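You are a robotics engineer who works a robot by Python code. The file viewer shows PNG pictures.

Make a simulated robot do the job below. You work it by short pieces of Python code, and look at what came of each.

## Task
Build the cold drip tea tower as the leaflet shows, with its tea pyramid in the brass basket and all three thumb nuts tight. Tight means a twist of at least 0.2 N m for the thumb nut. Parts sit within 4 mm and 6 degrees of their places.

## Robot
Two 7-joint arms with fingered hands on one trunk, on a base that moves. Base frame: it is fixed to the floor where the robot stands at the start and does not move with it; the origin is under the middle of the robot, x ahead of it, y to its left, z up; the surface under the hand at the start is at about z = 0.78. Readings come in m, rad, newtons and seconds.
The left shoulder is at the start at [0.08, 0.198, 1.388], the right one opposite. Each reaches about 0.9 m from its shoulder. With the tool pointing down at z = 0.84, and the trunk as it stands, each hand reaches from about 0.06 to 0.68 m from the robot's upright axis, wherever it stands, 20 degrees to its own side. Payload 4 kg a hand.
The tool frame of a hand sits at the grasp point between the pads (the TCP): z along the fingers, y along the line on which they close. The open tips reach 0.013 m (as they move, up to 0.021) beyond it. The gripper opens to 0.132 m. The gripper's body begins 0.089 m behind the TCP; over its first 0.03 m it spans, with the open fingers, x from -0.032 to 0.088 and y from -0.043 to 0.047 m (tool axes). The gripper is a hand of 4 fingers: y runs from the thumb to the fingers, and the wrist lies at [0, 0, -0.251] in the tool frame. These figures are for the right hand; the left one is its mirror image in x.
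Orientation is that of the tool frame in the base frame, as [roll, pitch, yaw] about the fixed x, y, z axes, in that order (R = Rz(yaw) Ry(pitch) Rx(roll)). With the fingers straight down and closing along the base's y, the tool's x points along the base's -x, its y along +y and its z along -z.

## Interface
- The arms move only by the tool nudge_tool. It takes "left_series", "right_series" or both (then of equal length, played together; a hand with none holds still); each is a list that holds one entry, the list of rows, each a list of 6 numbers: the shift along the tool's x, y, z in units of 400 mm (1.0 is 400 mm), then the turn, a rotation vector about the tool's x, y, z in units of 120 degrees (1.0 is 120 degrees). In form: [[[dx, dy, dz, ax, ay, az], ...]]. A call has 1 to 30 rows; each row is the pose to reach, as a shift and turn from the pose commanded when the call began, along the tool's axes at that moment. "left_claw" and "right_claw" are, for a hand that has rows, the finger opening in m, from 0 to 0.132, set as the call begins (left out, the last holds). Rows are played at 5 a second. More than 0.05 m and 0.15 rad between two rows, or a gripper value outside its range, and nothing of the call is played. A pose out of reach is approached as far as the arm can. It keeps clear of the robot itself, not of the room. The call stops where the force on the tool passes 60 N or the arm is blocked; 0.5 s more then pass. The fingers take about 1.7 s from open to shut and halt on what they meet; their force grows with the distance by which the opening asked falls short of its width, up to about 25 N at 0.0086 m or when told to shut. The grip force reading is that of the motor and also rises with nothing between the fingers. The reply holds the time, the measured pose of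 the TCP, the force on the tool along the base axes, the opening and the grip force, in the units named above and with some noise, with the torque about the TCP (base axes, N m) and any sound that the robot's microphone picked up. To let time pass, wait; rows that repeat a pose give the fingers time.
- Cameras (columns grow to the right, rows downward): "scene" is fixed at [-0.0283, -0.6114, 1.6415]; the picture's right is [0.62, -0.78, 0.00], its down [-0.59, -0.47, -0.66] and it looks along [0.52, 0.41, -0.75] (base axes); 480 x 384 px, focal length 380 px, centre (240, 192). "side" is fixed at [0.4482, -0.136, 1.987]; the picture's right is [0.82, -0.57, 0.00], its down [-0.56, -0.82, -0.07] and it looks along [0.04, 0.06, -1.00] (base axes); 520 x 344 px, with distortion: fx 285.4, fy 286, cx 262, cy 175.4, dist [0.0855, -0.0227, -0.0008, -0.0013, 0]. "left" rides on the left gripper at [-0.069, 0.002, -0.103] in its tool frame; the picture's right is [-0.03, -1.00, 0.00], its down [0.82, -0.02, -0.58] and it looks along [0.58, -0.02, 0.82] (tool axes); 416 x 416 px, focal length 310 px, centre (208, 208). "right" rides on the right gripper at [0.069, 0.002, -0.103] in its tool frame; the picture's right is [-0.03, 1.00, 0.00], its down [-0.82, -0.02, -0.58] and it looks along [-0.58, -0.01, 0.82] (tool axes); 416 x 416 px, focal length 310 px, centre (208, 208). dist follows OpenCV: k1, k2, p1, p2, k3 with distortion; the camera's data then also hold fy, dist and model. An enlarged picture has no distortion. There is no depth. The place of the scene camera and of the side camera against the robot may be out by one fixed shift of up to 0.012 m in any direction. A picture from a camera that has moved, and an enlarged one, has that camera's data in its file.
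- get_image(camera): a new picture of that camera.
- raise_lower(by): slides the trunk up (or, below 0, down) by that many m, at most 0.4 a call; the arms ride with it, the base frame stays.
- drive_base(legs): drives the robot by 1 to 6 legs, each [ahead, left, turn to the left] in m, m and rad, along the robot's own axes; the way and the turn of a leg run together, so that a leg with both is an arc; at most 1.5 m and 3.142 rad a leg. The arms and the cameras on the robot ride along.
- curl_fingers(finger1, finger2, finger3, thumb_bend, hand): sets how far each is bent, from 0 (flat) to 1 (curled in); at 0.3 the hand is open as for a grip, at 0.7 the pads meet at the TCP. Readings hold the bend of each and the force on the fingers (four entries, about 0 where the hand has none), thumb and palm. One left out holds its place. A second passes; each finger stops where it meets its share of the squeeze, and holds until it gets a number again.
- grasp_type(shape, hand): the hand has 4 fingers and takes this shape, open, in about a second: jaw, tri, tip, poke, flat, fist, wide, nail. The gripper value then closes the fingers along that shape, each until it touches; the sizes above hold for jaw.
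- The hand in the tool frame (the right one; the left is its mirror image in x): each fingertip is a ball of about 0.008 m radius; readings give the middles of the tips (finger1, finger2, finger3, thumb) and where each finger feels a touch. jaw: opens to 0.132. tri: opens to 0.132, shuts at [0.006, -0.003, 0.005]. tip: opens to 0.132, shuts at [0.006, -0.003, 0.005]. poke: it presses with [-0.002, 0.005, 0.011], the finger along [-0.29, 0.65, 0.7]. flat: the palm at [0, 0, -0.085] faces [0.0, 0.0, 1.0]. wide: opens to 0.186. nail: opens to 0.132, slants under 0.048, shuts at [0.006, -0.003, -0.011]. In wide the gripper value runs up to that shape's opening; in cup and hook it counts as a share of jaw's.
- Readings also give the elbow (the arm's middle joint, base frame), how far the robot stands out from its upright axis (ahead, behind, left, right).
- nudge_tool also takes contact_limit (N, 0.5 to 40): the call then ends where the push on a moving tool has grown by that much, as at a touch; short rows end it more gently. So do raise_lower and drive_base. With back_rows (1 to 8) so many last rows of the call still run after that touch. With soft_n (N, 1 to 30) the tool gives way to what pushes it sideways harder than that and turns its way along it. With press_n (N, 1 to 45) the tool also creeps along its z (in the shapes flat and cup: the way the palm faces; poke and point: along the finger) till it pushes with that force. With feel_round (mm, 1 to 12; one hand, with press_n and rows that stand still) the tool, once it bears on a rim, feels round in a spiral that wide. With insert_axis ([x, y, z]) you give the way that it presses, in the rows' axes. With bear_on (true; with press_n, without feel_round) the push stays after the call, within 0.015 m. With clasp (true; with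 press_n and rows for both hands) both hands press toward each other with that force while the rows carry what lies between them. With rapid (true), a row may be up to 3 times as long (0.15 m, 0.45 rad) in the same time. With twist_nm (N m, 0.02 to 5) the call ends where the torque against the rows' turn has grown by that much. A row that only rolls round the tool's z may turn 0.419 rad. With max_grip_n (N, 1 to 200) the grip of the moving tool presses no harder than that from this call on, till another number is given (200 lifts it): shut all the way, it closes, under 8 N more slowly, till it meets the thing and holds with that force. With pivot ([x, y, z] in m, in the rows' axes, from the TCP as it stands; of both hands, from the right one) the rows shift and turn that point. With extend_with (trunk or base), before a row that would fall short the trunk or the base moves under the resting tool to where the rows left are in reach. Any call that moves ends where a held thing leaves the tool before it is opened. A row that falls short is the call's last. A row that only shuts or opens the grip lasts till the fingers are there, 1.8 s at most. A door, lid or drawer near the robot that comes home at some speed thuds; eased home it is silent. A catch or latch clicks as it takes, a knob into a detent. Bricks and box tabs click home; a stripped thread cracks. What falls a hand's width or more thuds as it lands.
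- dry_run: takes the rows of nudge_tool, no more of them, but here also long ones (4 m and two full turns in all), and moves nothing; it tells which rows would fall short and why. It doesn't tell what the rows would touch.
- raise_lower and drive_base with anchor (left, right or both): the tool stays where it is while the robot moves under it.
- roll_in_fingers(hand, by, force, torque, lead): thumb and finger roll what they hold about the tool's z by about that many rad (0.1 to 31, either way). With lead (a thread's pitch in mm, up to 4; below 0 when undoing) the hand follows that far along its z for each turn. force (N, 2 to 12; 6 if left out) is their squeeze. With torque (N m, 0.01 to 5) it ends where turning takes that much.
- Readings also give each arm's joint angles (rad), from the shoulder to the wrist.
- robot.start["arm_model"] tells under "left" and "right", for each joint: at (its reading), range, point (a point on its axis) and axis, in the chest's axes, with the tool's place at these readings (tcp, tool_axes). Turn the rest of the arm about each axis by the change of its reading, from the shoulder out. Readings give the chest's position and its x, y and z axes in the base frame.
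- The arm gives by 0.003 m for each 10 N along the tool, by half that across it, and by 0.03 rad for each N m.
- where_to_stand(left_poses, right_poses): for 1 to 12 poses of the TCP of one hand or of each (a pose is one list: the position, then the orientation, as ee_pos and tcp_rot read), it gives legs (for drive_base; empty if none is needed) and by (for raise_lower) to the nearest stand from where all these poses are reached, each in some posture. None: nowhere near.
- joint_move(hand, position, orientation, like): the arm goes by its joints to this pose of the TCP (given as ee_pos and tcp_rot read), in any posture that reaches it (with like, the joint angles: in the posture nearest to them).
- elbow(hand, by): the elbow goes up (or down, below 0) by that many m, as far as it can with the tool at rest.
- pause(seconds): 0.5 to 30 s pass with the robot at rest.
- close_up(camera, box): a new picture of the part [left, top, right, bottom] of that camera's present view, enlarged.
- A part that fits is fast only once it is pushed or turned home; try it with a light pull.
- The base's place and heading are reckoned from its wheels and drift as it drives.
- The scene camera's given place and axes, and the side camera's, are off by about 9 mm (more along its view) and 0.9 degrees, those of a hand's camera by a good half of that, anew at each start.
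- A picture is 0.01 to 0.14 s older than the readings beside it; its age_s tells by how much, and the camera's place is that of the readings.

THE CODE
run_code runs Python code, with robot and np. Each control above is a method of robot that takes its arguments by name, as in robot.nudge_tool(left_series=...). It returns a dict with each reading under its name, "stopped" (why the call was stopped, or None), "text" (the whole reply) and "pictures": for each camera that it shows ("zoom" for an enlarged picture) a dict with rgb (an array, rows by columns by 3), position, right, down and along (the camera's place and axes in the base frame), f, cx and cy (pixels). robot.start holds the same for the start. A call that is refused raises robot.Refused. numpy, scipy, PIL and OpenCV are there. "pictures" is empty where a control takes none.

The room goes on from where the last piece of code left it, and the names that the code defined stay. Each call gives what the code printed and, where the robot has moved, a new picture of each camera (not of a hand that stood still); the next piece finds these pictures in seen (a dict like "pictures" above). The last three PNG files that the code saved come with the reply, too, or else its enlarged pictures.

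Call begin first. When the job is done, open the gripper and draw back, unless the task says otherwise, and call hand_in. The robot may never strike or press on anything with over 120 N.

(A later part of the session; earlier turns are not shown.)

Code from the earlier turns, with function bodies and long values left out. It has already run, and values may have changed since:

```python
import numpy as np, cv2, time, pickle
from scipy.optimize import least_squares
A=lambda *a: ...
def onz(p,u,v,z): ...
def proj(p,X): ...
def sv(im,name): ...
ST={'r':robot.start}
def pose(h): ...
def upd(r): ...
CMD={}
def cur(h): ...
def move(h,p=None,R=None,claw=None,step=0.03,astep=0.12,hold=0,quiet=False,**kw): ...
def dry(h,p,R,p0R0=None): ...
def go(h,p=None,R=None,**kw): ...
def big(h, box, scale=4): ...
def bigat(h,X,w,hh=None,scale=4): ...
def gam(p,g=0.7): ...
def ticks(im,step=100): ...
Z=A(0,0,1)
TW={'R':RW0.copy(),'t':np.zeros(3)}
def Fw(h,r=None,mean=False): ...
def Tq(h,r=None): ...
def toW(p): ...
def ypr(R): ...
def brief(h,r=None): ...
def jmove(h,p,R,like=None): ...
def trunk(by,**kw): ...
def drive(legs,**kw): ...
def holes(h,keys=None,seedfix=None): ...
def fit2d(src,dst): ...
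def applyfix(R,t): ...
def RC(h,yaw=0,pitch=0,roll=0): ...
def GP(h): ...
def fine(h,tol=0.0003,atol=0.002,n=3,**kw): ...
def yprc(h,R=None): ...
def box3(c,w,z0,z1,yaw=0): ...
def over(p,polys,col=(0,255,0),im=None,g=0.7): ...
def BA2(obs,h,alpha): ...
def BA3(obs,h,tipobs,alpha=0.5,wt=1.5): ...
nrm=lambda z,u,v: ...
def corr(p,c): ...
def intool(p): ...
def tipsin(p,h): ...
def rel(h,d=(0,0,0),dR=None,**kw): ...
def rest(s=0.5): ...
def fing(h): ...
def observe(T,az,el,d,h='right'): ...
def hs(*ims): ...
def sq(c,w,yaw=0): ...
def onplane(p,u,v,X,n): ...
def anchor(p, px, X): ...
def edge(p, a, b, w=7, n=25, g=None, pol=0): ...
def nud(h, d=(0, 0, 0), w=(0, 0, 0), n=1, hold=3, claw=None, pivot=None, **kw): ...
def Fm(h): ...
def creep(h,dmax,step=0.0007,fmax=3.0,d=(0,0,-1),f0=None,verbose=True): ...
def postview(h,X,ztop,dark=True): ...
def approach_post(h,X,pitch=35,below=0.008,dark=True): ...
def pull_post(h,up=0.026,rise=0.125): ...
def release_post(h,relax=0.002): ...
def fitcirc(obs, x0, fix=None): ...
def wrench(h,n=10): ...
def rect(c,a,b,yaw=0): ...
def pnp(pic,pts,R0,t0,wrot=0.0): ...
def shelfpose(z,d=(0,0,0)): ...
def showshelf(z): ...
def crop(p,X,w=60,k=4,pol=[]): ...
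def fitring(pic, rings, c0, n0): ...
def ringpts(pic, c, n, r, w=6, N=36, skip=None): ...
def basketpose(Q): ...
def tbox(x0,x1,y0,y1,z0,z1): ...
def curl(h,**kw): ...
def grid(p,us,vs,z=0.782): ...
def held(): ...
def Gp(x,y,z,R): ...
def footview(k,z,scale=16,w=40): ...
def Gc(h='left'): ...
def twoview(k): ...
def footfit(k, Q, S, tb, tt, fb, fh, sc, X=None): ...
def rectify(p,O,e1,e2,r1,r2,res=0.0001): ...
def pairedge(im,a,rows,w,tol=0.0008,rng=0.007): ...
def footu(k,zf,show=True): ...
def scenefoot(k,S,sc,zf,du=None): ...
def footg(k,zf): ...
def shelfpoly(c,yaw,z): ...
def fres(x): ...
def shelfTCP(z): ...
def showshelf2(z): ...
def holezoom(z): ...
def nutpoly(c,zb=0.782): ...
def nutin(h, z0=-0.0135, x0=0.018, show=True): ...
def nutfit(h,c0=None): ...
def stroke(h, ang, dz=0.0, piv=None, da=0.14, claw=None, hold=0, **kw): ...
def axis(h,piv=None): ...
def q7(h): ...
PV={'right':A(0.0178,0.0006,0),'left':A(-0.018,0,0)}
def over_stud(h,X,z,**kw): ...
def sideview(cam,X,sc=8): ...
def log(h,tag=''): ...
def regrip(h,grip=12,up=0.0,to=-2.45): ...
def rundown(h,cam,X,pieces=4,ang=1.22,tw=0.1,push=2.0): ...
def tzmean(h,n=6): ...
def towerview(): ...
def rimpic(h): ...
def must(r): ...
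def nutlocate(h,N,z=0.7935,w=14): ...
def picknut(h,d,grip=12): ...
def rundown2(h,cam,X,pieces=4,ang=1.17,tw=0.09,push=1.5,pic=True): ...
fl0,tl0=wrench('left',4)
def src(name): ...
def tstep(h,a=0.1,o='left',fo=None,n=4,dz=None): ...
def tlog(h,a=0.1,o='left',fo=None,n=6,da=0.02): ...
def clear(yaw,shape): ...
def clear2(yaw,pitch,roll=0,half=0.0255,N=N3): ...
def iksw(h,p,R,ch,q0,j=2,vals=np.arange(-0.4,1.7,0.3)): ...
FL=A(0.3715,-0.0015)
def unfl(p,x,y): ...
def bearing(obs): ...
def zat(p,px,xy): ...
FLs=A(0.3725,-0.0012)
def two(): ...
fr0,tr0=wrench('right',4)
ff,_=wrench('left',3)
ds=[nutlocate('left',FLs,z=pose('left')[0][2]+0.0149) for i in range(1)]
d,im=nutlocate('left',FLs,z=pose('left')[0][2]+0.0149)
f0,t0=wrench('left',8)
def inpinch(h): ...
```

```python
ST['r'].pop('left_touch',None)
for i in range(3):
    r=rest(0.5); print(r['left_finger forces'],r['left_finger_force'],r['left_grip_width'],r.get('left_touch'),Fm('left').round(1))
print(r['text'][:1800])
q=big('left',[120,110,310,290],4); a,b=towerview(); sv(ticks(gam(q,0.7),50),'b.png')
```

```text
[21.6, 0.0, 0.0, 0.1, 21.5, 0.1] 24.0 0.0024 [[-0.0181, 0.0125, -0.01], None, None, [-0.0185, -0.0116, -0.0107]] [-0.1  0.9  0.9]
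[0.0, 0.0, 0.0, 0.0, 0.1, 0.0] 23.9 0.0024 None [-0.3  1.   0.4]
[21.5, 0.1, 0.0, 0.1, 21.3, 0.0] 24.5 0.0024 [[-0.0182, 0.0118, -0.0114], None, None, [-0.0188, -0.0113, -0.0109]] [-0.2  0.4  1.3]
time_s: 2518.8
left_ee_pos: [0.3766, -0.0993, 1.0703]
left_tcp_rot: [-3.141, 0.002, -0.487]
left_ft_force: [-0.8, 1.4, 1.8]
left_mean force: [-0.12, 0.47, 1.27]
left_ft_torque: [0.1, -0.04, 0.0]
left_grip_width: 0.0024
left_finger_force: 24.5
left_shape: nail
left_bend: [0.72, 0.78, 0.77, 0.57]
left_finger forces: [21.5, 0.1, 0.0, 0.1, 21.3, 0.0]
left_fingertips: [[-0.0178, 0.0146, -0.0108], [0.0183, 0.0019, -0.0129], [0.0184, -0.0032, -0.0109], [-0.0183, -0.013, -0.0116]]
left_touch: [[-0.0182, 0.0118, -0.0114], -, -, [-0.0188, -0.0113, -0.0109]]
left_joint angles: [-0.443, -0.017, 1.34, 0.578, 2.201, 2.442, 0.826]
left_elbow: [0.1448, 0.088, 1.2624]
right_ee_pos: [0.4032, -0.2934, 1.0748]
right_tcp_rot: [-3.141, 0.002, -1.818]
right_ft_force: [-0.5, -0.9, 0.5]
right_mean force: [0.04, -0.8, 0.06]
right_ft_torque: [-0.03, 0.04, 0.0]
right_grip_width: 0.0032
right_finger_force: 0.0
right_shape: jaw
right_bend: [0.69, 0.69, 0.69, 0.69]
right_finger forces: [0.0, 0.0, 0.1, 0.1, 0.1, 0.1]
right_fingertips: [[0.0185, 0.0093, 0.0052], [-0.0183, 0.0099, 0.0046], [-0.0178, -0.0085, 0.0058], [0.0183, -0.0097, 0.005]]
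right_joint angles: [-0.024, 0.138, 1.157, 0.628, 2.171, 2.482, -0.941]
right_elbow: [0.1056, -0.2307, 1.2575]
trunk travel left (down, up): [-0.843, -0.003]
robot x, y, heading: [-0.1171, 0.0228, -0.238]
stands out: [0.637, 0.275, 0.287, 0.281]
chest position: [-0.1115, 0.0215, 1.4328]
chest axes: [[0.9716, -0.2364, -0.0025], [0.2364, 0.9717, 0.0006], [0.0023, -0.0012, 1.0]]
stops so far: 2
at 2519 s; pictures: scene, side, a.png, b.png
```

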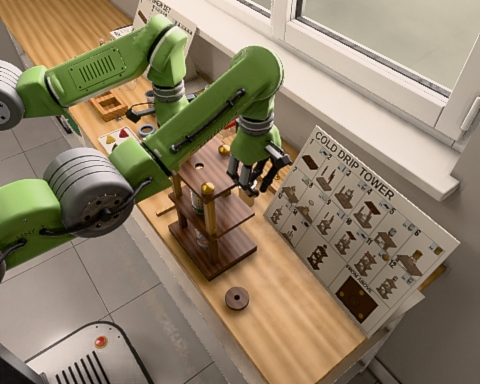

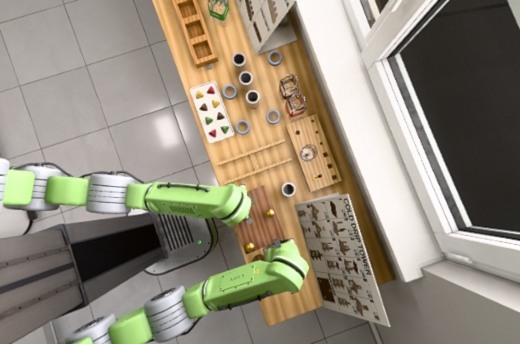

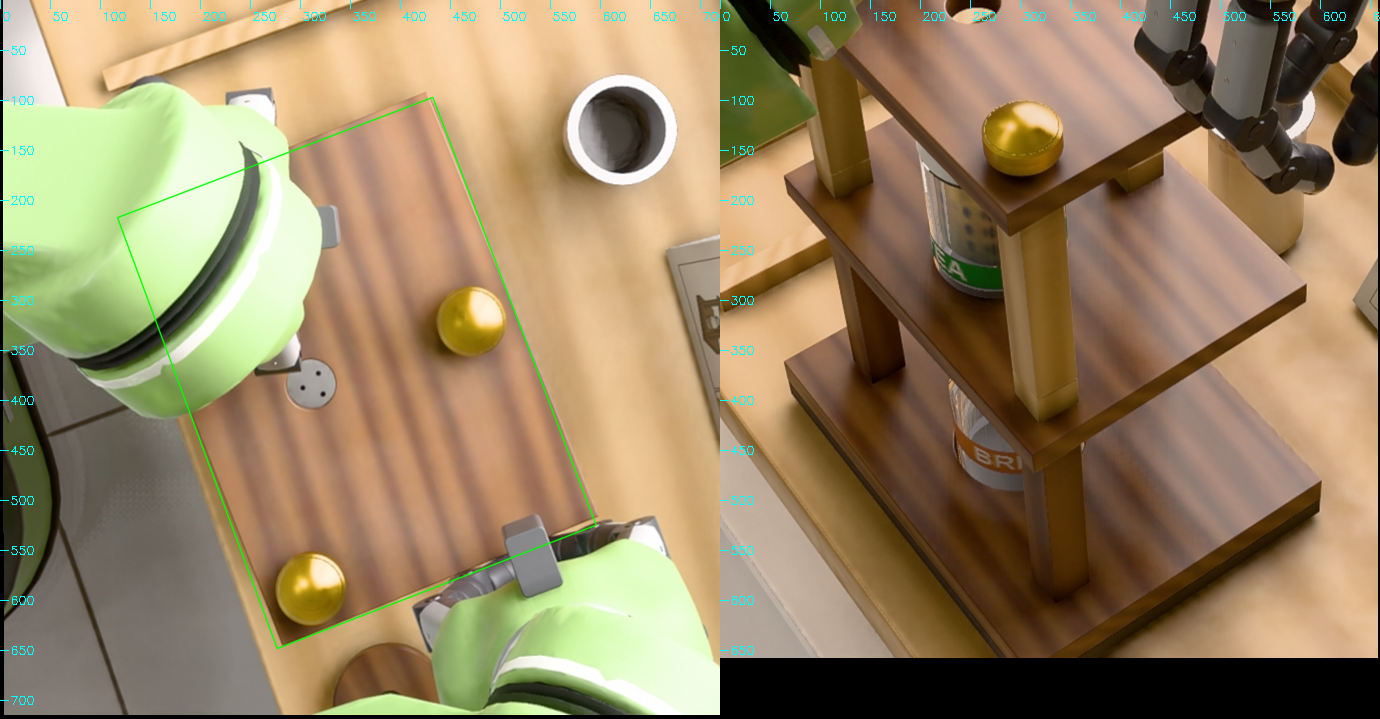

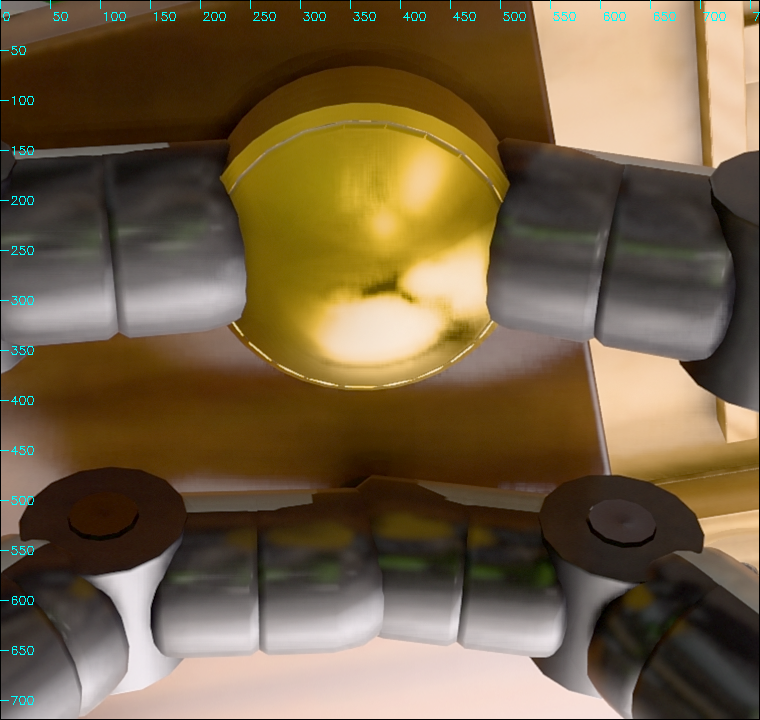

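```python
nud('right',[0,-0.002,0])
r=nud('left',[0,-0.0017,0],claw=0.0,hold=5,max_grip_n=14); fing('left'); log('left')
def tlog(h,a=0.1,o='left',fo=None,n=6,da=0.02,fmin=9):
    r=stroke(h,a,dz=0.001*a/6.283*0.5,piv=PV[h],da=da,hold=1); must(r); R=pose(h)[1]
    tzs=[(Tq(h)-t0-np.cross(R@PV[h],Fw(h)-f0))[2]]; Fs=[]; ffs=[r[h+'_finger forces'][0]]
    for i in range(n):
        r=rest(0.5); F=Fw(h,r,True)-f0; Fs.append(F); tzs.append((Tq(h,r)-t0-np.cross(R@PV[h],F))[2]); ffs.append(r[h+'_finger forces'][0])
    F=np.mean(Fs,0); Fo=Fm(o)-(fl0 if fo is None else fo)
    print('yaw %.1f'%yprc(h,pose(h)[1])[0],'Tz',np.round(tzs,2),'mean %.3f'%np.mean(tzs),'F',F.round(1),'oth',Fo.round(1),ST['r'][o+'_finger forces'][:5],'ff',ffs,'w',r[h+'_grip_width'],'ax',axis(h,PV[h]).round(4))
    assert np.linalg.norm(F)<5 and max(ffs)>fmin
    return np.mean(tzs)
for i in range(4):
    tz=tlog('left',0.2,o='right',fo=fr0,n=2,da=0.04); e=inpinch('left'); print('   off',e)
    if abs(tz)>0.1 or abs(e[0])>2: break
sv(ticks(gam(big('left',[120,110,310,290],3),0.7),50),'a.png')
```

```text
ff [0.0, 0.0, 0.0, 0.1, 0.0, 0.0] tips [[-0.0177, 0.0141, -0.0109], [0.0177, 0.0036, -0.0124], [0.0181, -0.0035, -0.0112], [-0.019, -0.0146, -0.0101]] {'left_touch': [[-0.0189, 0.0124, -0.0095], None, None, [-0.0193, -0.0125, -0.0111]]}
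 q7 0.83 axis [ 0.3726 -0.0034  1.0693] F [0.2 1.1 1.8] Tz 0.02 ff [0.0, 0.0, 0.0, 0.1, 0.0]  []
yaw -25.1 Tz [ 0.06  0.08 -0.02] mean 0.039 F [0.1 1.4 2.1] oth [-0.2 -1.   0.5] [0.0, 0.0, 0.0, 0.0, 0.1] ff [0.0, 11.7, 0.0] w 0.0042 ax [ 0.3718 -0.0034  1.0714]
   off [-0.7 -0. ]
yaw -36.9 Tz [-0.    0.03  0.  ] mean 0.009 F [-0.2  1.   2. ] oth [-0.3 -0.   0.3] [0.0, 0.0, 0.1, 0.0, 0.0] ff [0.0, 0.5, 0.0] w 0.0028 ax [ 0.3728 -0.0023  1.069 ]
Traceback (most recent call last):
  File "code276", line 13, in <module>
    tz=tlog('left',0.2,o='right',fo=fr0,n=2,da=0.04); e=inpinch('left'); print('   off',e)
  File "code276", line 10, in tlog
    assert np.linalg.norm(F)<5 and max(ffs)>fmin
           ^^^^^^^^^^^^^^^^^^^^^^^^^^^^^^^^^^^^^
AssertionError
at 2526 s; pictures: scene, left, side, 5378_zoom.png, 5379_zoom.png, 5380_zoom.png
```

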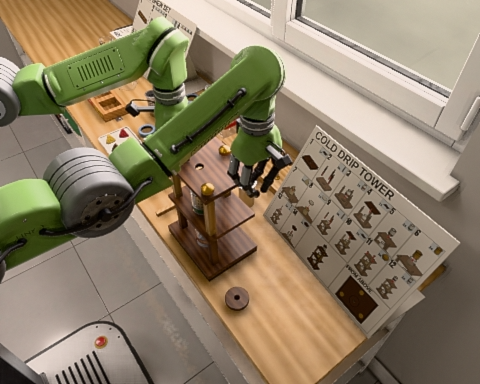

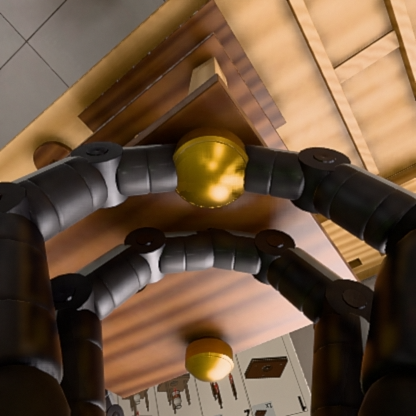

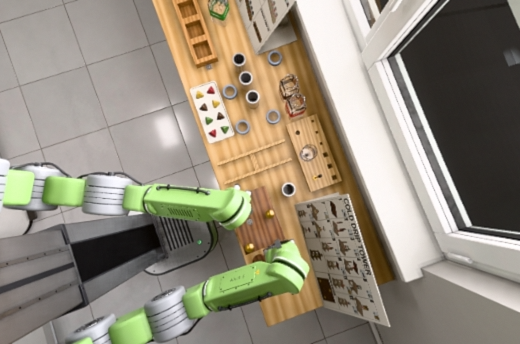

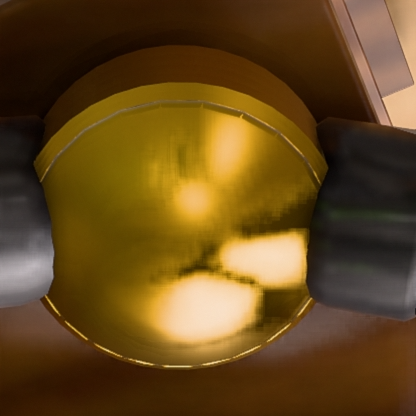

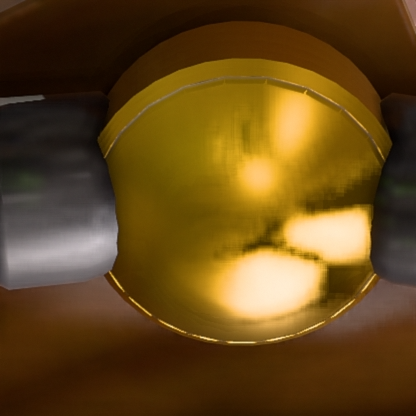

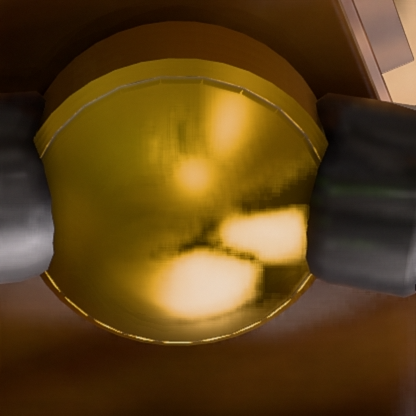

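```python
nud('left',[0,0,0.0015],claw=0.037,hold=7); fing('left'); log('left','open')
d,im=nutlocate('left',FLs,z=pose('left')[0][2]+0.0135); print(d); sv(ticks(im,50),'a.png')
```

```text
ff [0.0, 0.0, 0.0, 0.1, 0.2, 0.0] tips [[-0.0187, 0.0275, -0.0114], [0.0181, 0.0261, -0.0106], [0.0184, -0.0262, -0.0113], [-0.0184, -0.0268, -0.0101]] {'left_touch': [[-0.0188, 0.0097, -0.006], None, None, None]}
open q7 0.49 axis [ 0.3716 -0.0027  1.0717] F [ 0.1  0.1 -0.4] Tz -0.03 ff [0.0, 0.0, 0.0, 0.1, 0.2]  []
nut [ 0.3718 -0.0024  1.0852] pinch [ 0.3718 -0.0033  1.0719] res 0.08 24
[-0.      0.0008  0.0133]
at 2528 s; pictures: scene, left, side, a.png
```

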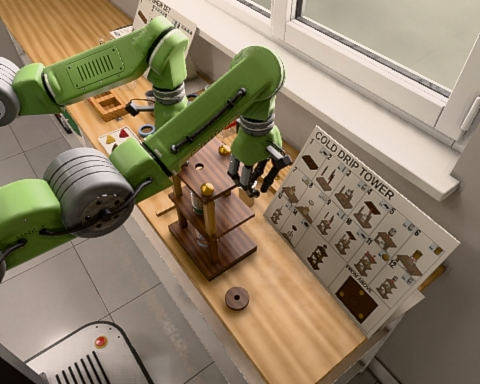

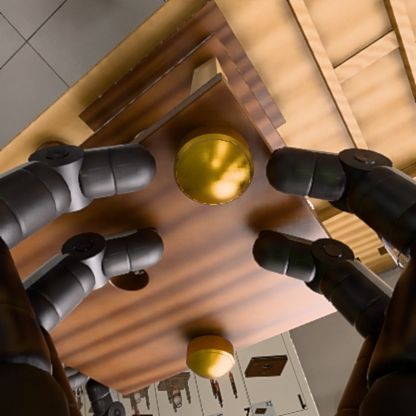

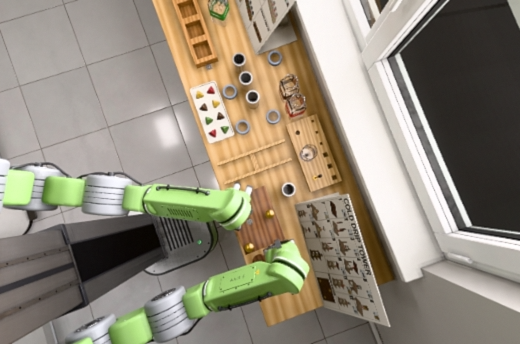

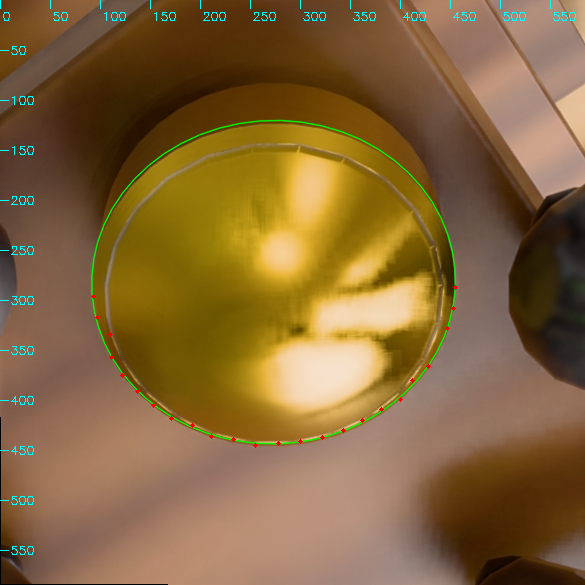

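```python
nud('left',[0,0.0006,-0.0003]); f0,t0=wrench('left',6)
r=move('left',claw=0.0,hold=6,quiet=True,max_grip_n=12); fing('left'); print(inpinch('left'))
for i in range(6):
    tz=tlog('left',0.25,o='right',fo=fr0,n=2,da=0.06,fmin=6); e=inpinch('left'); print('   off',e)
    if abs(tz)>0.09 or abs(e[0])>2: break
sv(ticks(gam(big('left',[120,110,310,290],3),0.7),50),'a.png')
```

```text
ff [9.4, 0.0, 0.1, 0.0, 9.7, 0.0] tips [[-0.0165, 0.0157, -0.0119], [0.0175, 0.0039, -0.012], [0.0189, -0.003, -0.0119], [-0.0188, -0.0128, -0.0118]] {'left_touch': [[-0.0187, 0.0134, -0.0119], None, None, [-0.0191, -0.0109, -0.0117]]}
[-0.7  1.7]
yaw -51.0 Tz [0.01 0.01 0.02] mean 0.012 F [ 0.6  0.8 -0.1] oth [-0.8  0.   0.4] [0.1, 0.0, 0.0, 0.0, 0.0] ff [9.3, 9.9, 0.0] w 0.0053 ax [ 0.3728 -0.0023  1.0717]
   off [-1.1  2. ]
yaw -65.2 Tz [0.15 0.19 0.16] mean 0.166 F [ 1.2  0.6 -0.3] oth [-0.6 -0.  -0.1] [0.1, 0.4, 0.0, 0.0, 0.0] ff [11.8, 11.8, 11.7] w 0.0032 ax [ 0.3723 -0.0013  1.0717]
   off [-1.2  1.7]
at 2540 s; pictures: scene, left, side, a.png
```

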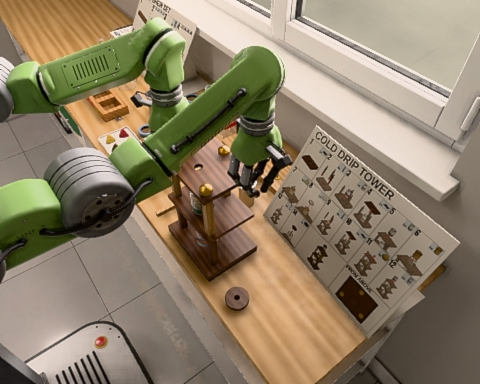

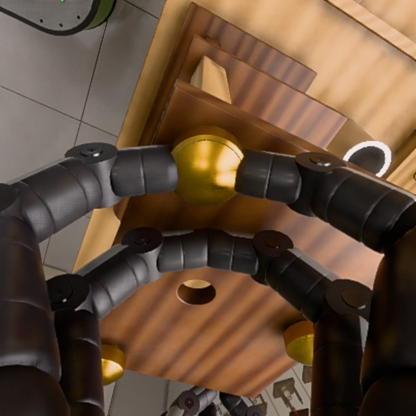

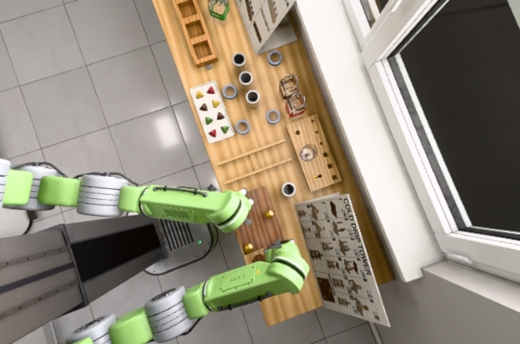

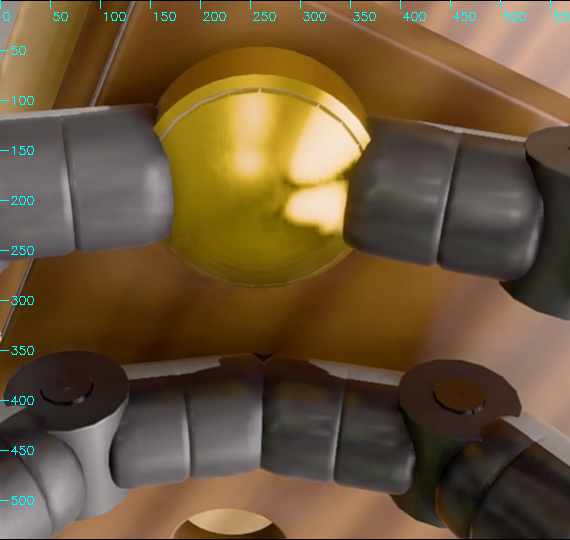

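```python
r=move('left',claw=0.0,hold=5,quiet=True,max_grip_n=20); fing('left'); print(inpinch('left'))
nud('right',[0,0.0012,0])
for i in range(3):
    tz=tlog('left',0.08,o='right',fo=fr0,n=5,fmin=9); e=inpinch('left'); print('   off',e)
    if abs(tz)>0.29 or abs(e[0])>2.2: break
a,b=towerview()
```

```text
ff [19.2, 0.0, 0.0, 0.0, 19.6, 0.0] tips [[-0.0176, 0.0152, -0.0111], [0.0186, 0.0034, -0.0096], [0.0173, -0.0031, -0.0117], [-0.0187, -0.0117, -0.0106]] {'left_touch': [[-0.0188, 0.0135, -0.01], None, None, [-0.0185, -0.0114, -0.011]]}
[-1.5  1.6]
yaw -69.9 Tz [ 0.03  0.12  0.01  0.01 -0.01 -0.02] mean 0.024 F [ 0.6  0.5 -0. ] oth [ 0.1  0.2 -0.1] [0.1, 0.1, 0.0, 0.0, 0.0] ff [18.9, 17.7, 17.8, 17.9, 17.9, 17.8] w 0.0023 ax [ 0.3729 -0.003   1.0717]
   off [-2.   1.7]
yaw -74.6 Tz [0.03 0.02 0.02 0.   0.   0.02] mean 0.016 F [0.8 0.  0.1] oth [-0.3  0.2 -0.2] [0.1, 0.1, 0.0, 0.1, 0.0] ff [17.8, 17.8, 18.0, 18.0, 18.2, 18.1] w 0.0021 ax [ 0.3713 -0.002   1.0699]
   off [-1.  2.]
yaw -79.0 Tz [ 0.03  0.03  0.06 -0.    0.02  0.02] mean 0.025 F [ 0.8 -0.3 -0.1] oth [-0.4  0.5 -0.2] [0.0, 0.2, 0.1, 0.1, 0.1] ff [18.2, 18.2, 18.1, 18.1, 18.2, 18.2] w 0.0017 ax [ 0.3715 -0.0019  1.0713]
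   off [-1.2  1.9]
at 2554 s; pictures: scene, left, side, a.png
```

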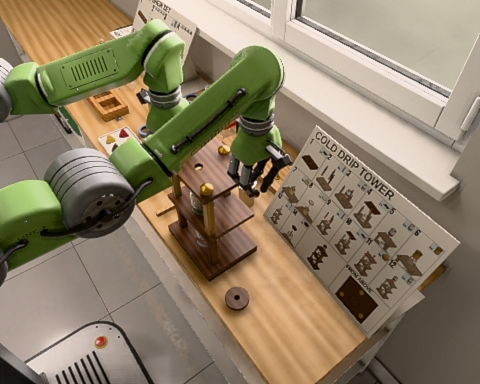

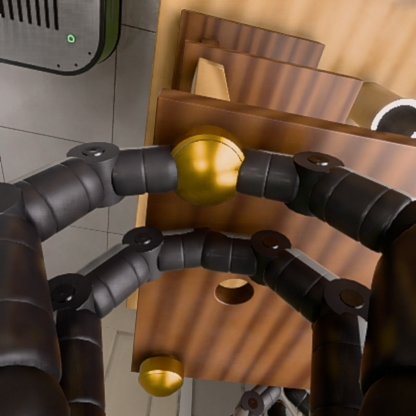

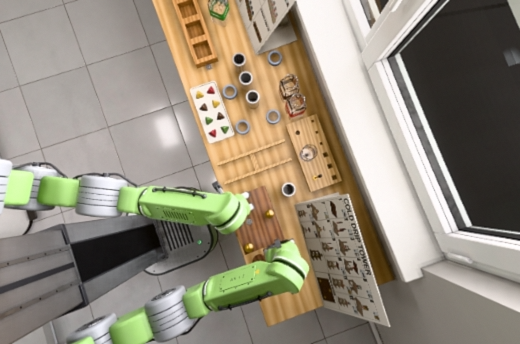

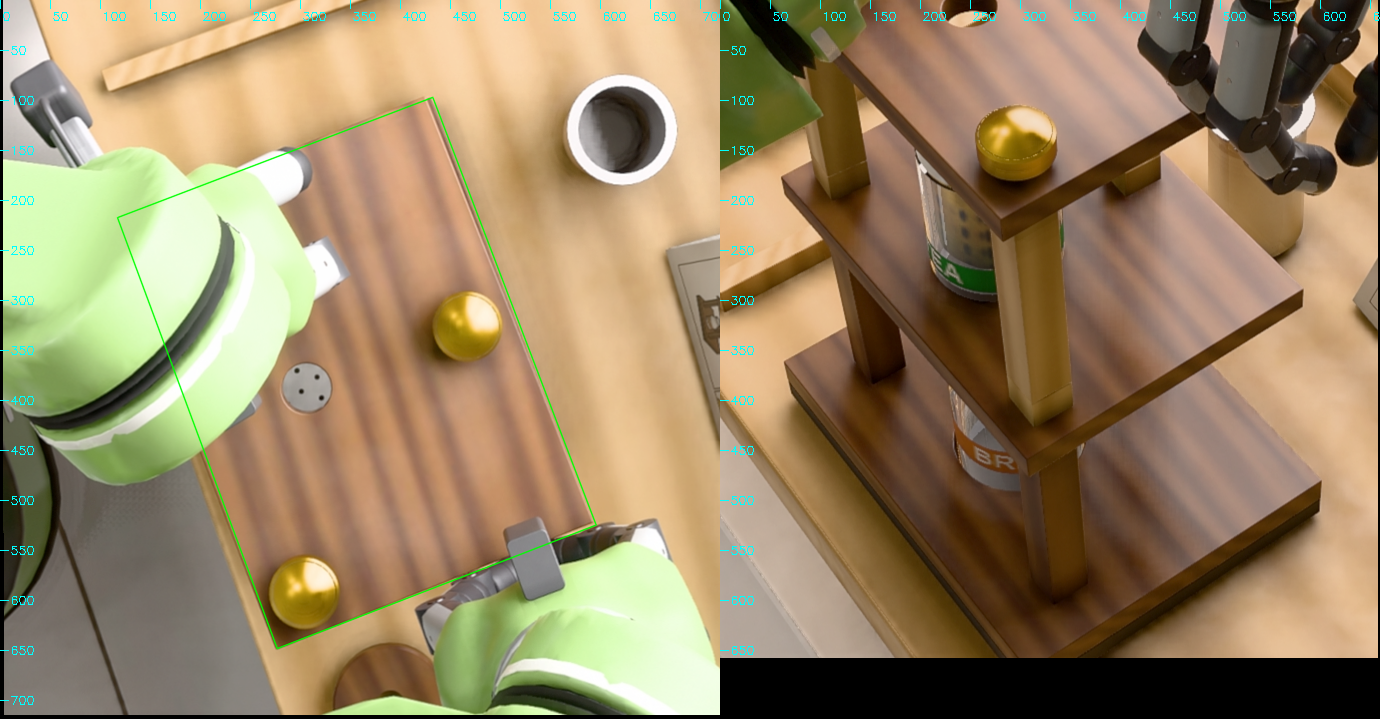

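```python
print([(k,v) for k,v in ST['r'].items() if 'sound' in k or 'hear' in k or 'micro' in k]); print([k for k in ST['r']])
nud('right',[0,-0.004,0],n=2)
nud('left',[0,0,0.001],claw=0.038,hold=7); fing('left')
must(rel('left',[0,0,0.04],step=0.008)); assert pose('left')[0][2]>1.108
p,R=observe(A(*FL,1.082),-35,8,0.31,'left'); print(p, dry('left',p,R)[:100])
```

```text
[]
['stopped', 'text', 'time_s', 'left_ee_pos', 'left_tcp_rot', 'left_ft_force', 'left_ft_torque', 'left_grip_width', 'left_finger_force', 'left_shape', 'left_bend', 'left_finger forces', 'left_fingertips', 'left_joint angles', 'left_elbow', 'right_ee_pos', 'right_tcp_rot', 'right_ft_force', 'right_ft_torque', 'right_grip_width', 'right_finger_force', 'right_shape', 'right_bend', 'right_finger forces', 'right_fingertips', 'right_joint angles', 'right_elbow', 'trunk travel left (down, up)', 'robot x, y, heading', 'stands out', 'chest position', 'chest axes', 'pictures', 'arm_model', 'left_mean force', 'right_mean force', "left joints allow a turn about the tool's z of", "right joints allow a turn about the tool's z of", 'left hand out of reach, approached as far as the arm can', 'stops so far', 'stopped in row 2 (right hand)', 'stopped in row 7 (left hand)', 'right_touch', 'stopped in row 5 (right hand)', 'right hand out of reach, approached as far as the arm can', 'stopped in row 4 (left hand)', 'stopped in row 6 (left hand)', 'stopped in row 5 (left hand)', 'fingers rolled', 'strokes', 'stopped in row 1 (right hand)', 'stopped in row 10 (right hand)', 'stopped in row 6 (right hand)', 'left_touch']
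  ff [0.1, 0.1, 0.0, 0.1, 0.0, 0.0] tips [[-0.0178, 0.0268, -0.0103], [0.0173, 0.0268, -0.011], [0.0182, -0.0265, -0.0112], [-0.0187, -0.0266, -0.0109]] {'left_touch': [[-0.0189, 0.0142, -0.0112], None, None, [-0.0172, -0.0112, -0.0115]]}
L p [ 0.377  -0.0197  1.1125] ypr [100.97  -0.06  -0.09] F [ 0.8 -0.2  0.3] T [-0.   -0.02 -0.01] w 0.0387 gf 0.0 
[0.2191 0.1022 1.1049] left hand would fall short: row 8 (row 8: joint 4, 5 at its end (1 is at the shoulder); short by 0.0
at 2559 s; pictures: scene, right, left, side
```

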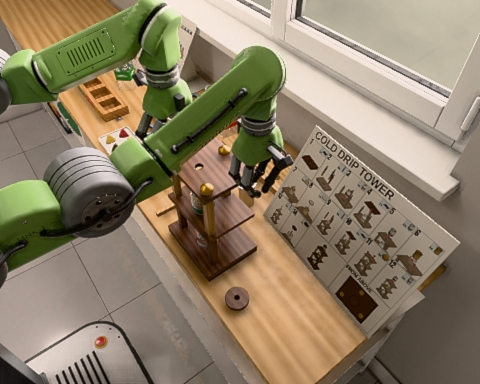

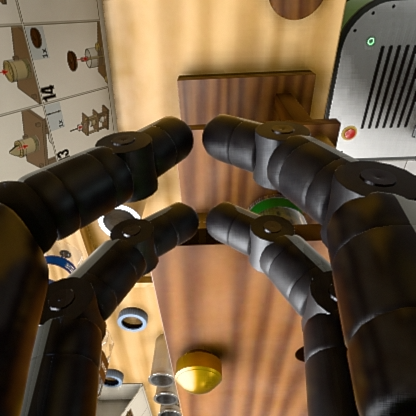

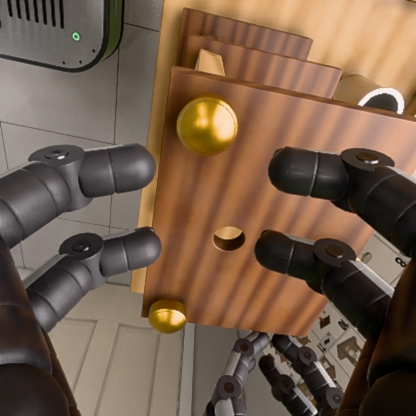

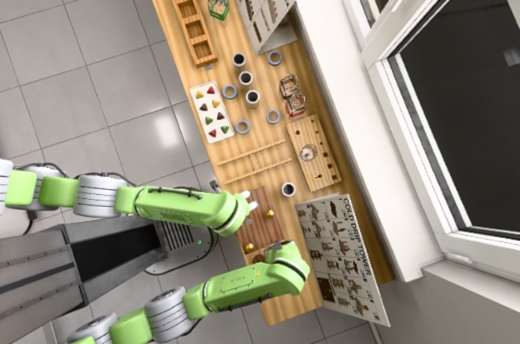

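```python
go('left',A(0.35,0.10,1.12),RC('left',-70,25),step=0.02)
for az in (-50,-55,-60,-70):
    p,R=observe(A(*FL,1.082),az,7,0.31,'left'); t=dry('left',p,R); print(az,p,t[:60])
    if 'every row' in t: go('left',p,R,step=0.02); break
q=bigat('left',A(*FL,1.08),60,50,12); q2=bigat('left',A(0.468,-0.073,1.08),46,38,15.7)
sv(hs(ticks(gam(q,0.7)[::-1,::-1].copy(),50),ticks(gam(q2,0.7)[::-1,::-1].copy(),50)),'a.png')
```

```text
L p [0.3519 0.0983 1.1217] ypr [109.79 -25.1   -0.03] F [ 0.1  0.4 -0.7] T [ 0.   -0.01  0.03] w 0.0387 gf 0.0 
-50 [0.2509 0.1384 1.1017] left hand would fall short: row 4 (row 4: joint 4, 5 at its 
-55 [0.2635 0.1484 1.1017] every row is in reach
left fingertips at the last pose, as n
L p [0.3332 0.1098 1.1181] ypr [112.94 -29.91  -0.84] F [-0.2 -0.8 -0.7] T [ 0.03  0.05 -0.03] w 0.0387 gf 0.0 STOP stopped in row 3 (left hand): the arm was blocked (arm near the robot's body); the commanded pose is now the measured one
Traceback (most recent call last):
  File "code281", line 4, in <module>
    if 'every row' in t: go('left',p,R,step=0.02); break
                         ~~^^^^^^^^^^^^^^^^^^^^^^
  File "code13", line 8, in go
    if r['stopped'] and 'contact_limit' not in kw: raise RuntimeError(r['stopped'])
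                                                   ^^^^^^^^^^^^^^^^^^^^^^^^^^^^^^^^
RuntimeError: stopped in row 3 (left hand): the arm was blocked (arm near the robot's body); the commanded pose is now the measured one
at 2562 s; pictures: scene, right, left, side
```

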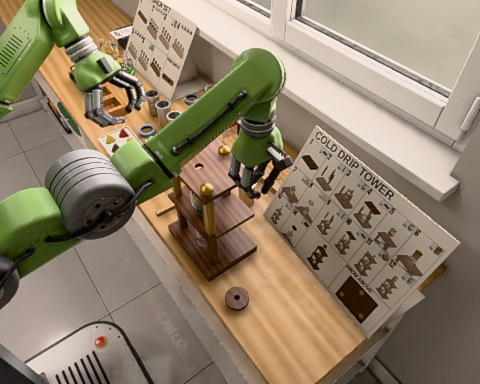

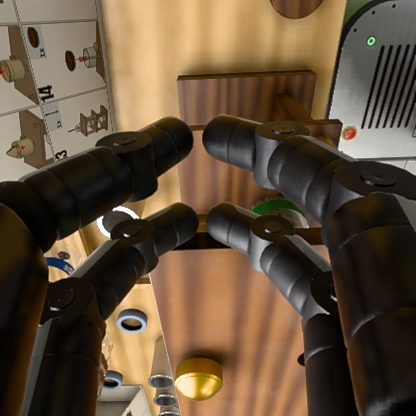

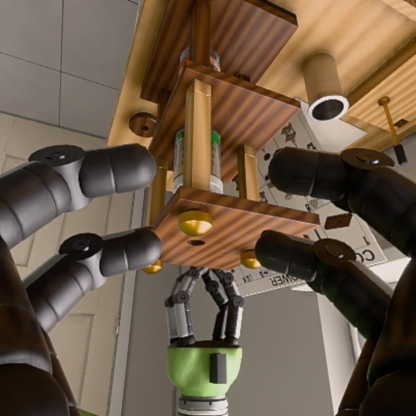

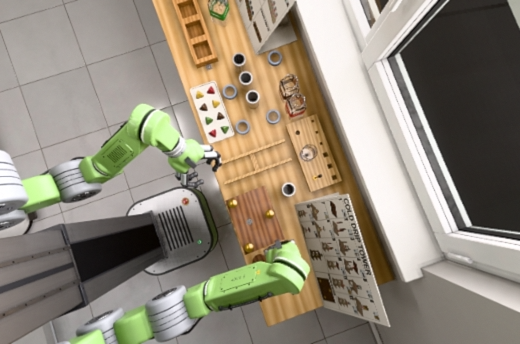

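```python
CMD.clear(); print(np.round(ST['r']['left_joint angles'],2),TW['R']@A(ST['r']['left_elbow'])+TW['t'])
for az in (-85,-80,-90,-75):
    p,R=observe(A(*FL,1.082),az,7,0.29,'left'); t=dry('left',p,R); print(az,p,t[:60])
    if 'every row' in t: go('left',p,R,step=0.015); break
print(np.round(ST['r']['left_joint angles'],2),TW['R']@A(ST['r']['left_elbow'])+TW['t'])
q=bigat('left',A(*FL,1.08),60,50,12); q2=bigat('left',A(0.468,-0.073,1.08),46,38,15.7)
sv(hs(ticks(gam(q,0.7)[::-1,::-1].copy(),50),ticks(gam(q2,0.7)[::-1,::-1].copy(),50)),'a.png')
```

```text
[ 0.09 -0.68  1.58  1.29  2.66  2.54 -0.46] [0.0105 0.1976 1.1935]
-85 [0.3549 0.1625 1.0993] every row is in reach
left fingertips at the last pose, as n
L p [0.3541 0.1637 1.0991] ypr [ 94.95 -47.84   0.03] F [ 0.2 -0.7 -0.5] T [-0.02 -0.   -0.01] w 0.0387 gf 0.1 
[ 0.39 -0.38  1.5   0.79  2.87  2.73 -1.12] [0.0589 0.2316 1.2051]
at 2565 s; pictures: scene, left, side, a.png
```

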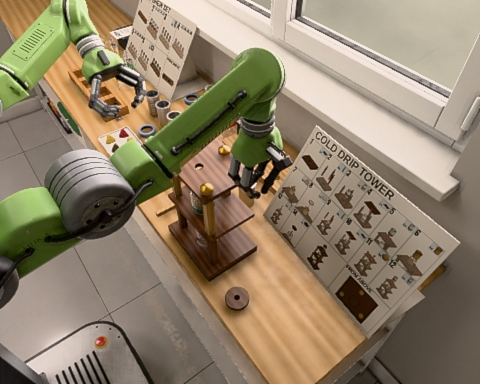

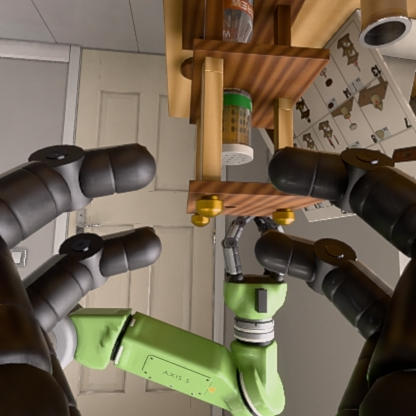

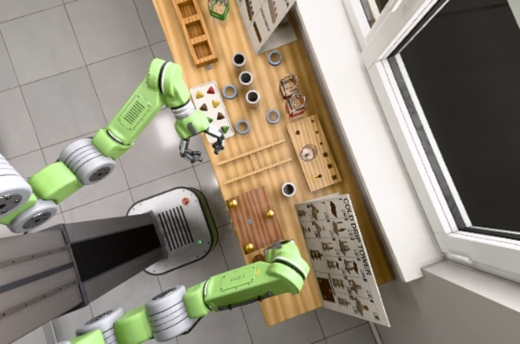

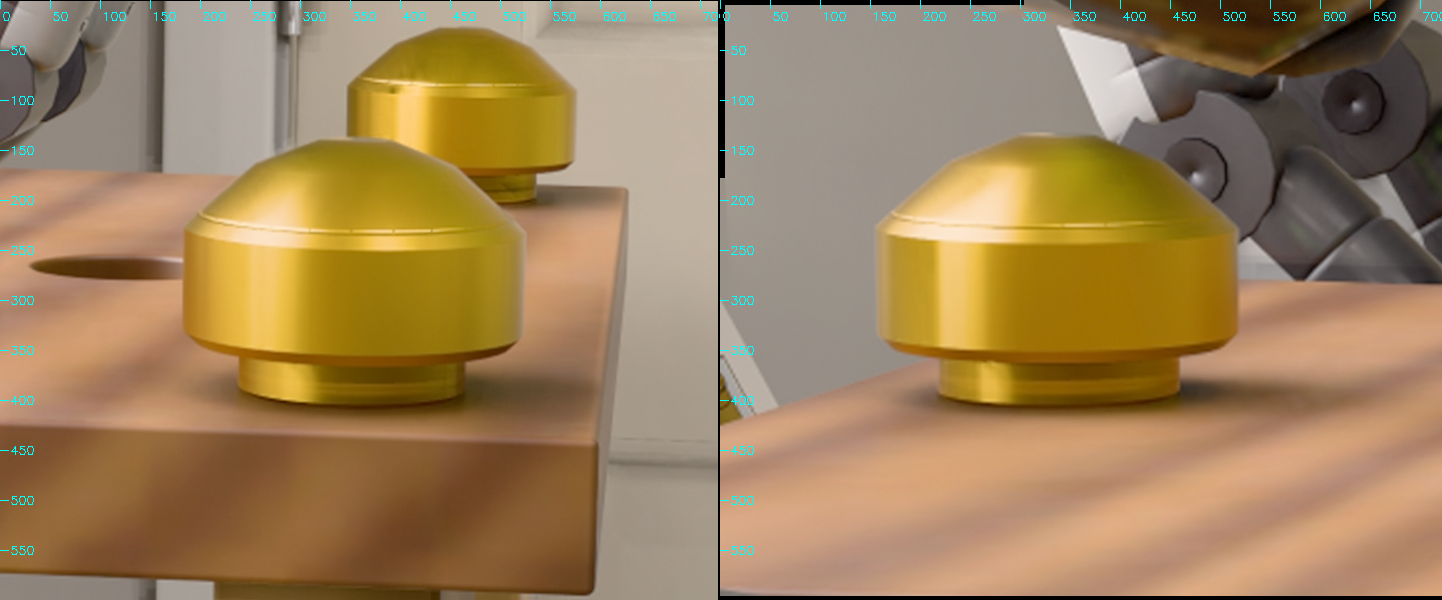

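```python
must(rel('right',[0,-0.015,0.0],step=0.008)); go('right',A(0.455,-0.21,1.115),step=0.015)
upd(robot.grasp_type(shape='nail',hand='right')); move('right',claw=0.037,hold=6,quiet=True)
R=RC('right',110,0)
go('right',A(0.42,-0.10,1.116),RC('right',100,0),step=0.02)
go('right',A(*FLs,1.115)-R@PV['right'],R,step=0.02)
must(rel('right',[0,0,-0.016],step=0.006))
d,im=nutlocate('right',FLs,z=1.0859); print(d); assert np.linalg.norm(d[:2])<0.005
must(rel('right',[d[0]*0.8,d[1]*0.8,-0.013],step=0.005))
d,im=nutlocate('right',FLs,z=1.0859); print(d); sv(ticks(im,50),'a.png'); print(np.round(ST['r']['right_joint angles'],2))
```

```text
R p [ 0.4628 -0.2065  1.0749] ypr [90.14  0.11 -0.03] F [0.6 0.4 0.4] T [-0.03  0.   -0.02] w 0.0031 gf 0.1 
R p [ 0.4544 -0.2104  1.1171] ypr [90.19 -0.   -0.15] F [-1.1 -0.3 -1.1] T [-0.02 -0.01 -0.04] w 0.0031 gf 0.1 
R p [ 0.4213 -0.0993  1.1182] ypr [100.05  -0.11  -0.21] F [ 0.7 -0.4  0.1] T [-0.02 -0.03 -0.02] w 0.0368 gf 0.1 
R p [0.3667 0.0165 1.1173] ypr [109.85  -0.29  -0.03] F [ 0.  -0.1  0.4] T [ 0.   -0.02  0.  ] w 0.0368 gf 0.0 
R p [0.3661 0.016  1.1013] ypr [109.85  -0.23  -0.03] F [ 0.5  0.8 -0.8] T [ 0.01 -0.01  0.03] w 0.0368 gf 0.1 
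nut [ 0.3712 -0.0015  1.0859] pinch [0.371  0.0001 1.1016] res 0.15 19
[ 0.0002 -0.0015 -0.0157]
R p [0.3659 0.0141 1.0879] ypr [109.85  -0.23  -0.03] F [0.1 0.9 0.5] T [ 0.01 -0.02 -0.04] w 0.0368 gf 0.2 
nut [ 0.372  -0.0022  1.0859] pinch [ 0.3719 -0.0025  1.0887] res 0.16 18
[ 0.0001  0.0004 -0.0028]
[-0.49 -0.07  1.54  0.52  2.05  2.63 -0.94]
at 2578 s; pictures: scene, right, side, a.png
```

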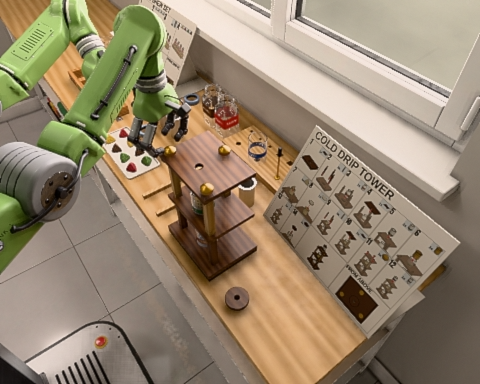

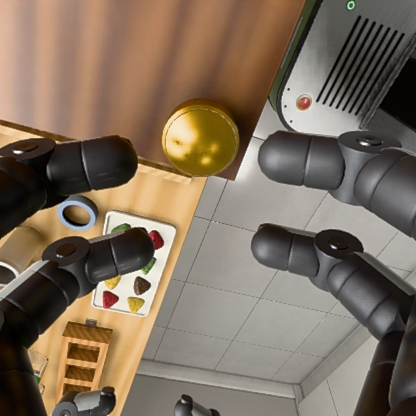

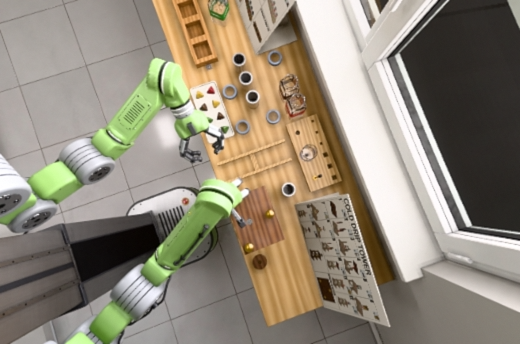

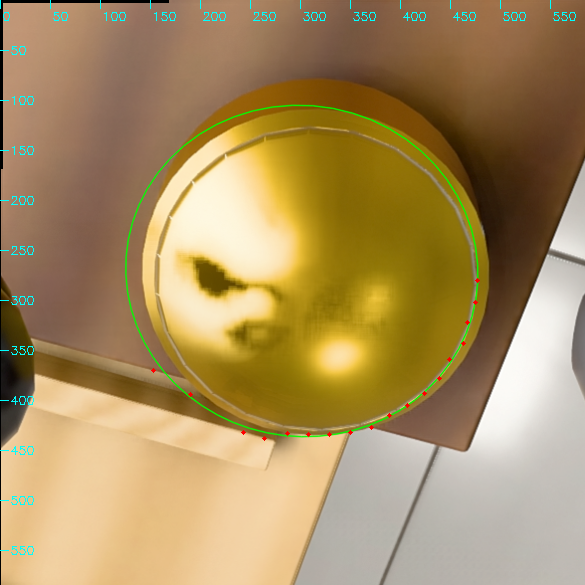

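```python
Rr=cur('right')[1]
must(rel('right',Rr[:,1]*0.0011+A(0,0,-0.012),step=0.004))
ff,_=wrench('right',3); s,F=creep('right',0.011,0.001,0.9,f0=ff); brief('right'); assert F[2]>0.8
nud('right',[0,0,0.0021])
def two():
    a=big('right',[115,100,285,230],4); b=bigat('left',A(*FL,1.084),80,52,10)
    sv(hs(ticks(gam(a,0.7),50),ticks(gam(b,0.7)[::-1,::-1].copy(),50)),'a.png'); return a,b
a,b=two()
```

```text
R p [0.366  0.0159 1.0766] ypr [109.85  -0.23  -0.03] F [-0.2  0.  -1. ] T [0.02 0.01 0.  ] w 0.0368 gf 0.0 
creep [(1.0, [0.0, 0.3, -0.3]), (2.0, [-0.4, 0.1, -0.2]), (3.0, [-0.0, 0.2, -0.2]), (4.0, [-0.4, 0.0, -0.4]), (5.0, [-0.1, 0.1, 0.2]), (6.0, [-0.4, 0.6, -0.3]), (7.0, [-0.0, 0.4, -0.3]), (8.0, [-0.1, 0.5, 0.9])] 
R p [0.3659 0.0144 1.0688] ypr [109.85  -0.23  -0.15] F [0.2 0.7 0.6] T [-0.03  0.    0.01] w 0.0368 gf 0.1
at 2589 s; pictures: scene, right, side, a.png
```

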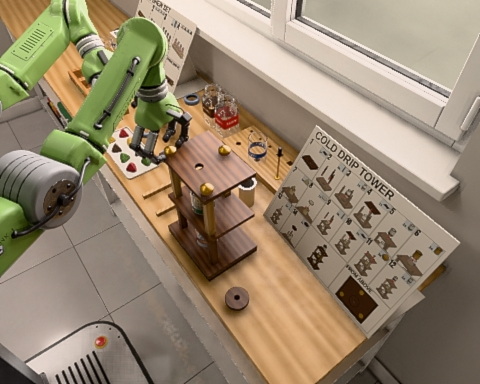

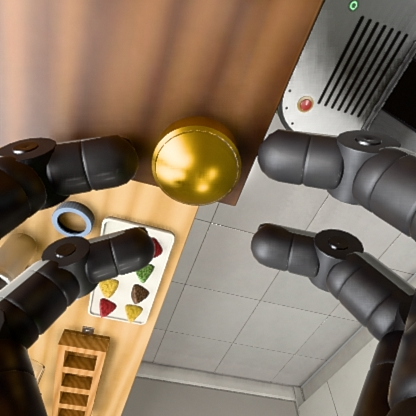

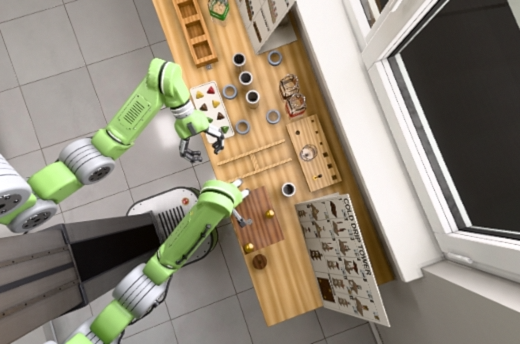

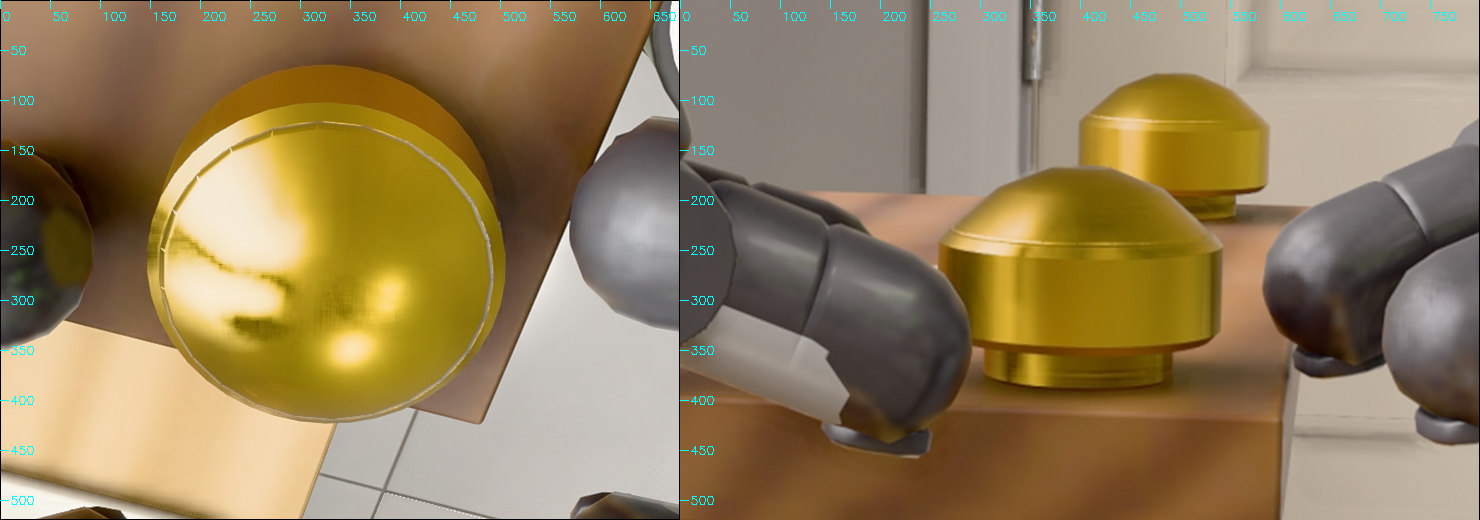

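```python
nud('right',-Rr[:,0]*0.0004-Rr[:,1]*0.0003); f0,t0=wrench('right',8); fl0=Fm('left')
r=move('right',claw=0.0,hold=7,quiet=True,max_grip_n=14); fing('right'); print(r['right_grip_width'],inpinch('right'))
for i in range(3):
    tz=tlog('right',0.15,n=3,da=0.04,fmin=8); e=inpinch('right'); print('   off',e)
    if abs(tz)>0.12 or abs(e[0])>2: break
a,b=two()
```

```text
ff [13.2, 0.0, 0.0, 0.0, 12.9, 0.1] tips [[0.0188, 0.018, -0.011], [-0.0178, 0.0066, -0.0122], [-0.0174, -0.0056, -0.0126], [0.018, -0.0174, -0.0113]] {'right_touch': [[0.0185, 0.0133, -0.011], None, None, [0.0185, -0.0125, -0.0114]]}
0.0091 [-0.8 -0.1]
yaw 101.8 Tz [0.12 0.12 0.08 0.13] mean 0.114 F [ 0.8 -0.3  0. ] oth [-0.1 -0.   0. ] [0.0, 0.0, 0.0, 0.1, 0.1] ff [12.4, 12.5, 12.5, 12.5] w 0.009 ax [ 0.3721 -0.0024  1.0705]
   off [-0.7 -0. ]
yaw 93.4 Tz [0.18 0.13 0.18 0.18] mean 0.167 F [ 0.9  0.4 -0.2] oth [-0.1  0.4  0.2] [0.1, 0.0, 0.0, 0.1, 0.0] ff [13.3, 13.1, 13.3, 13.1] w 0.009 ax [ 0.3725 -0.0023  1.0707]
   off [-0.7  0.1]
at 2601 s; pictures: scene, right, side, a.png
```

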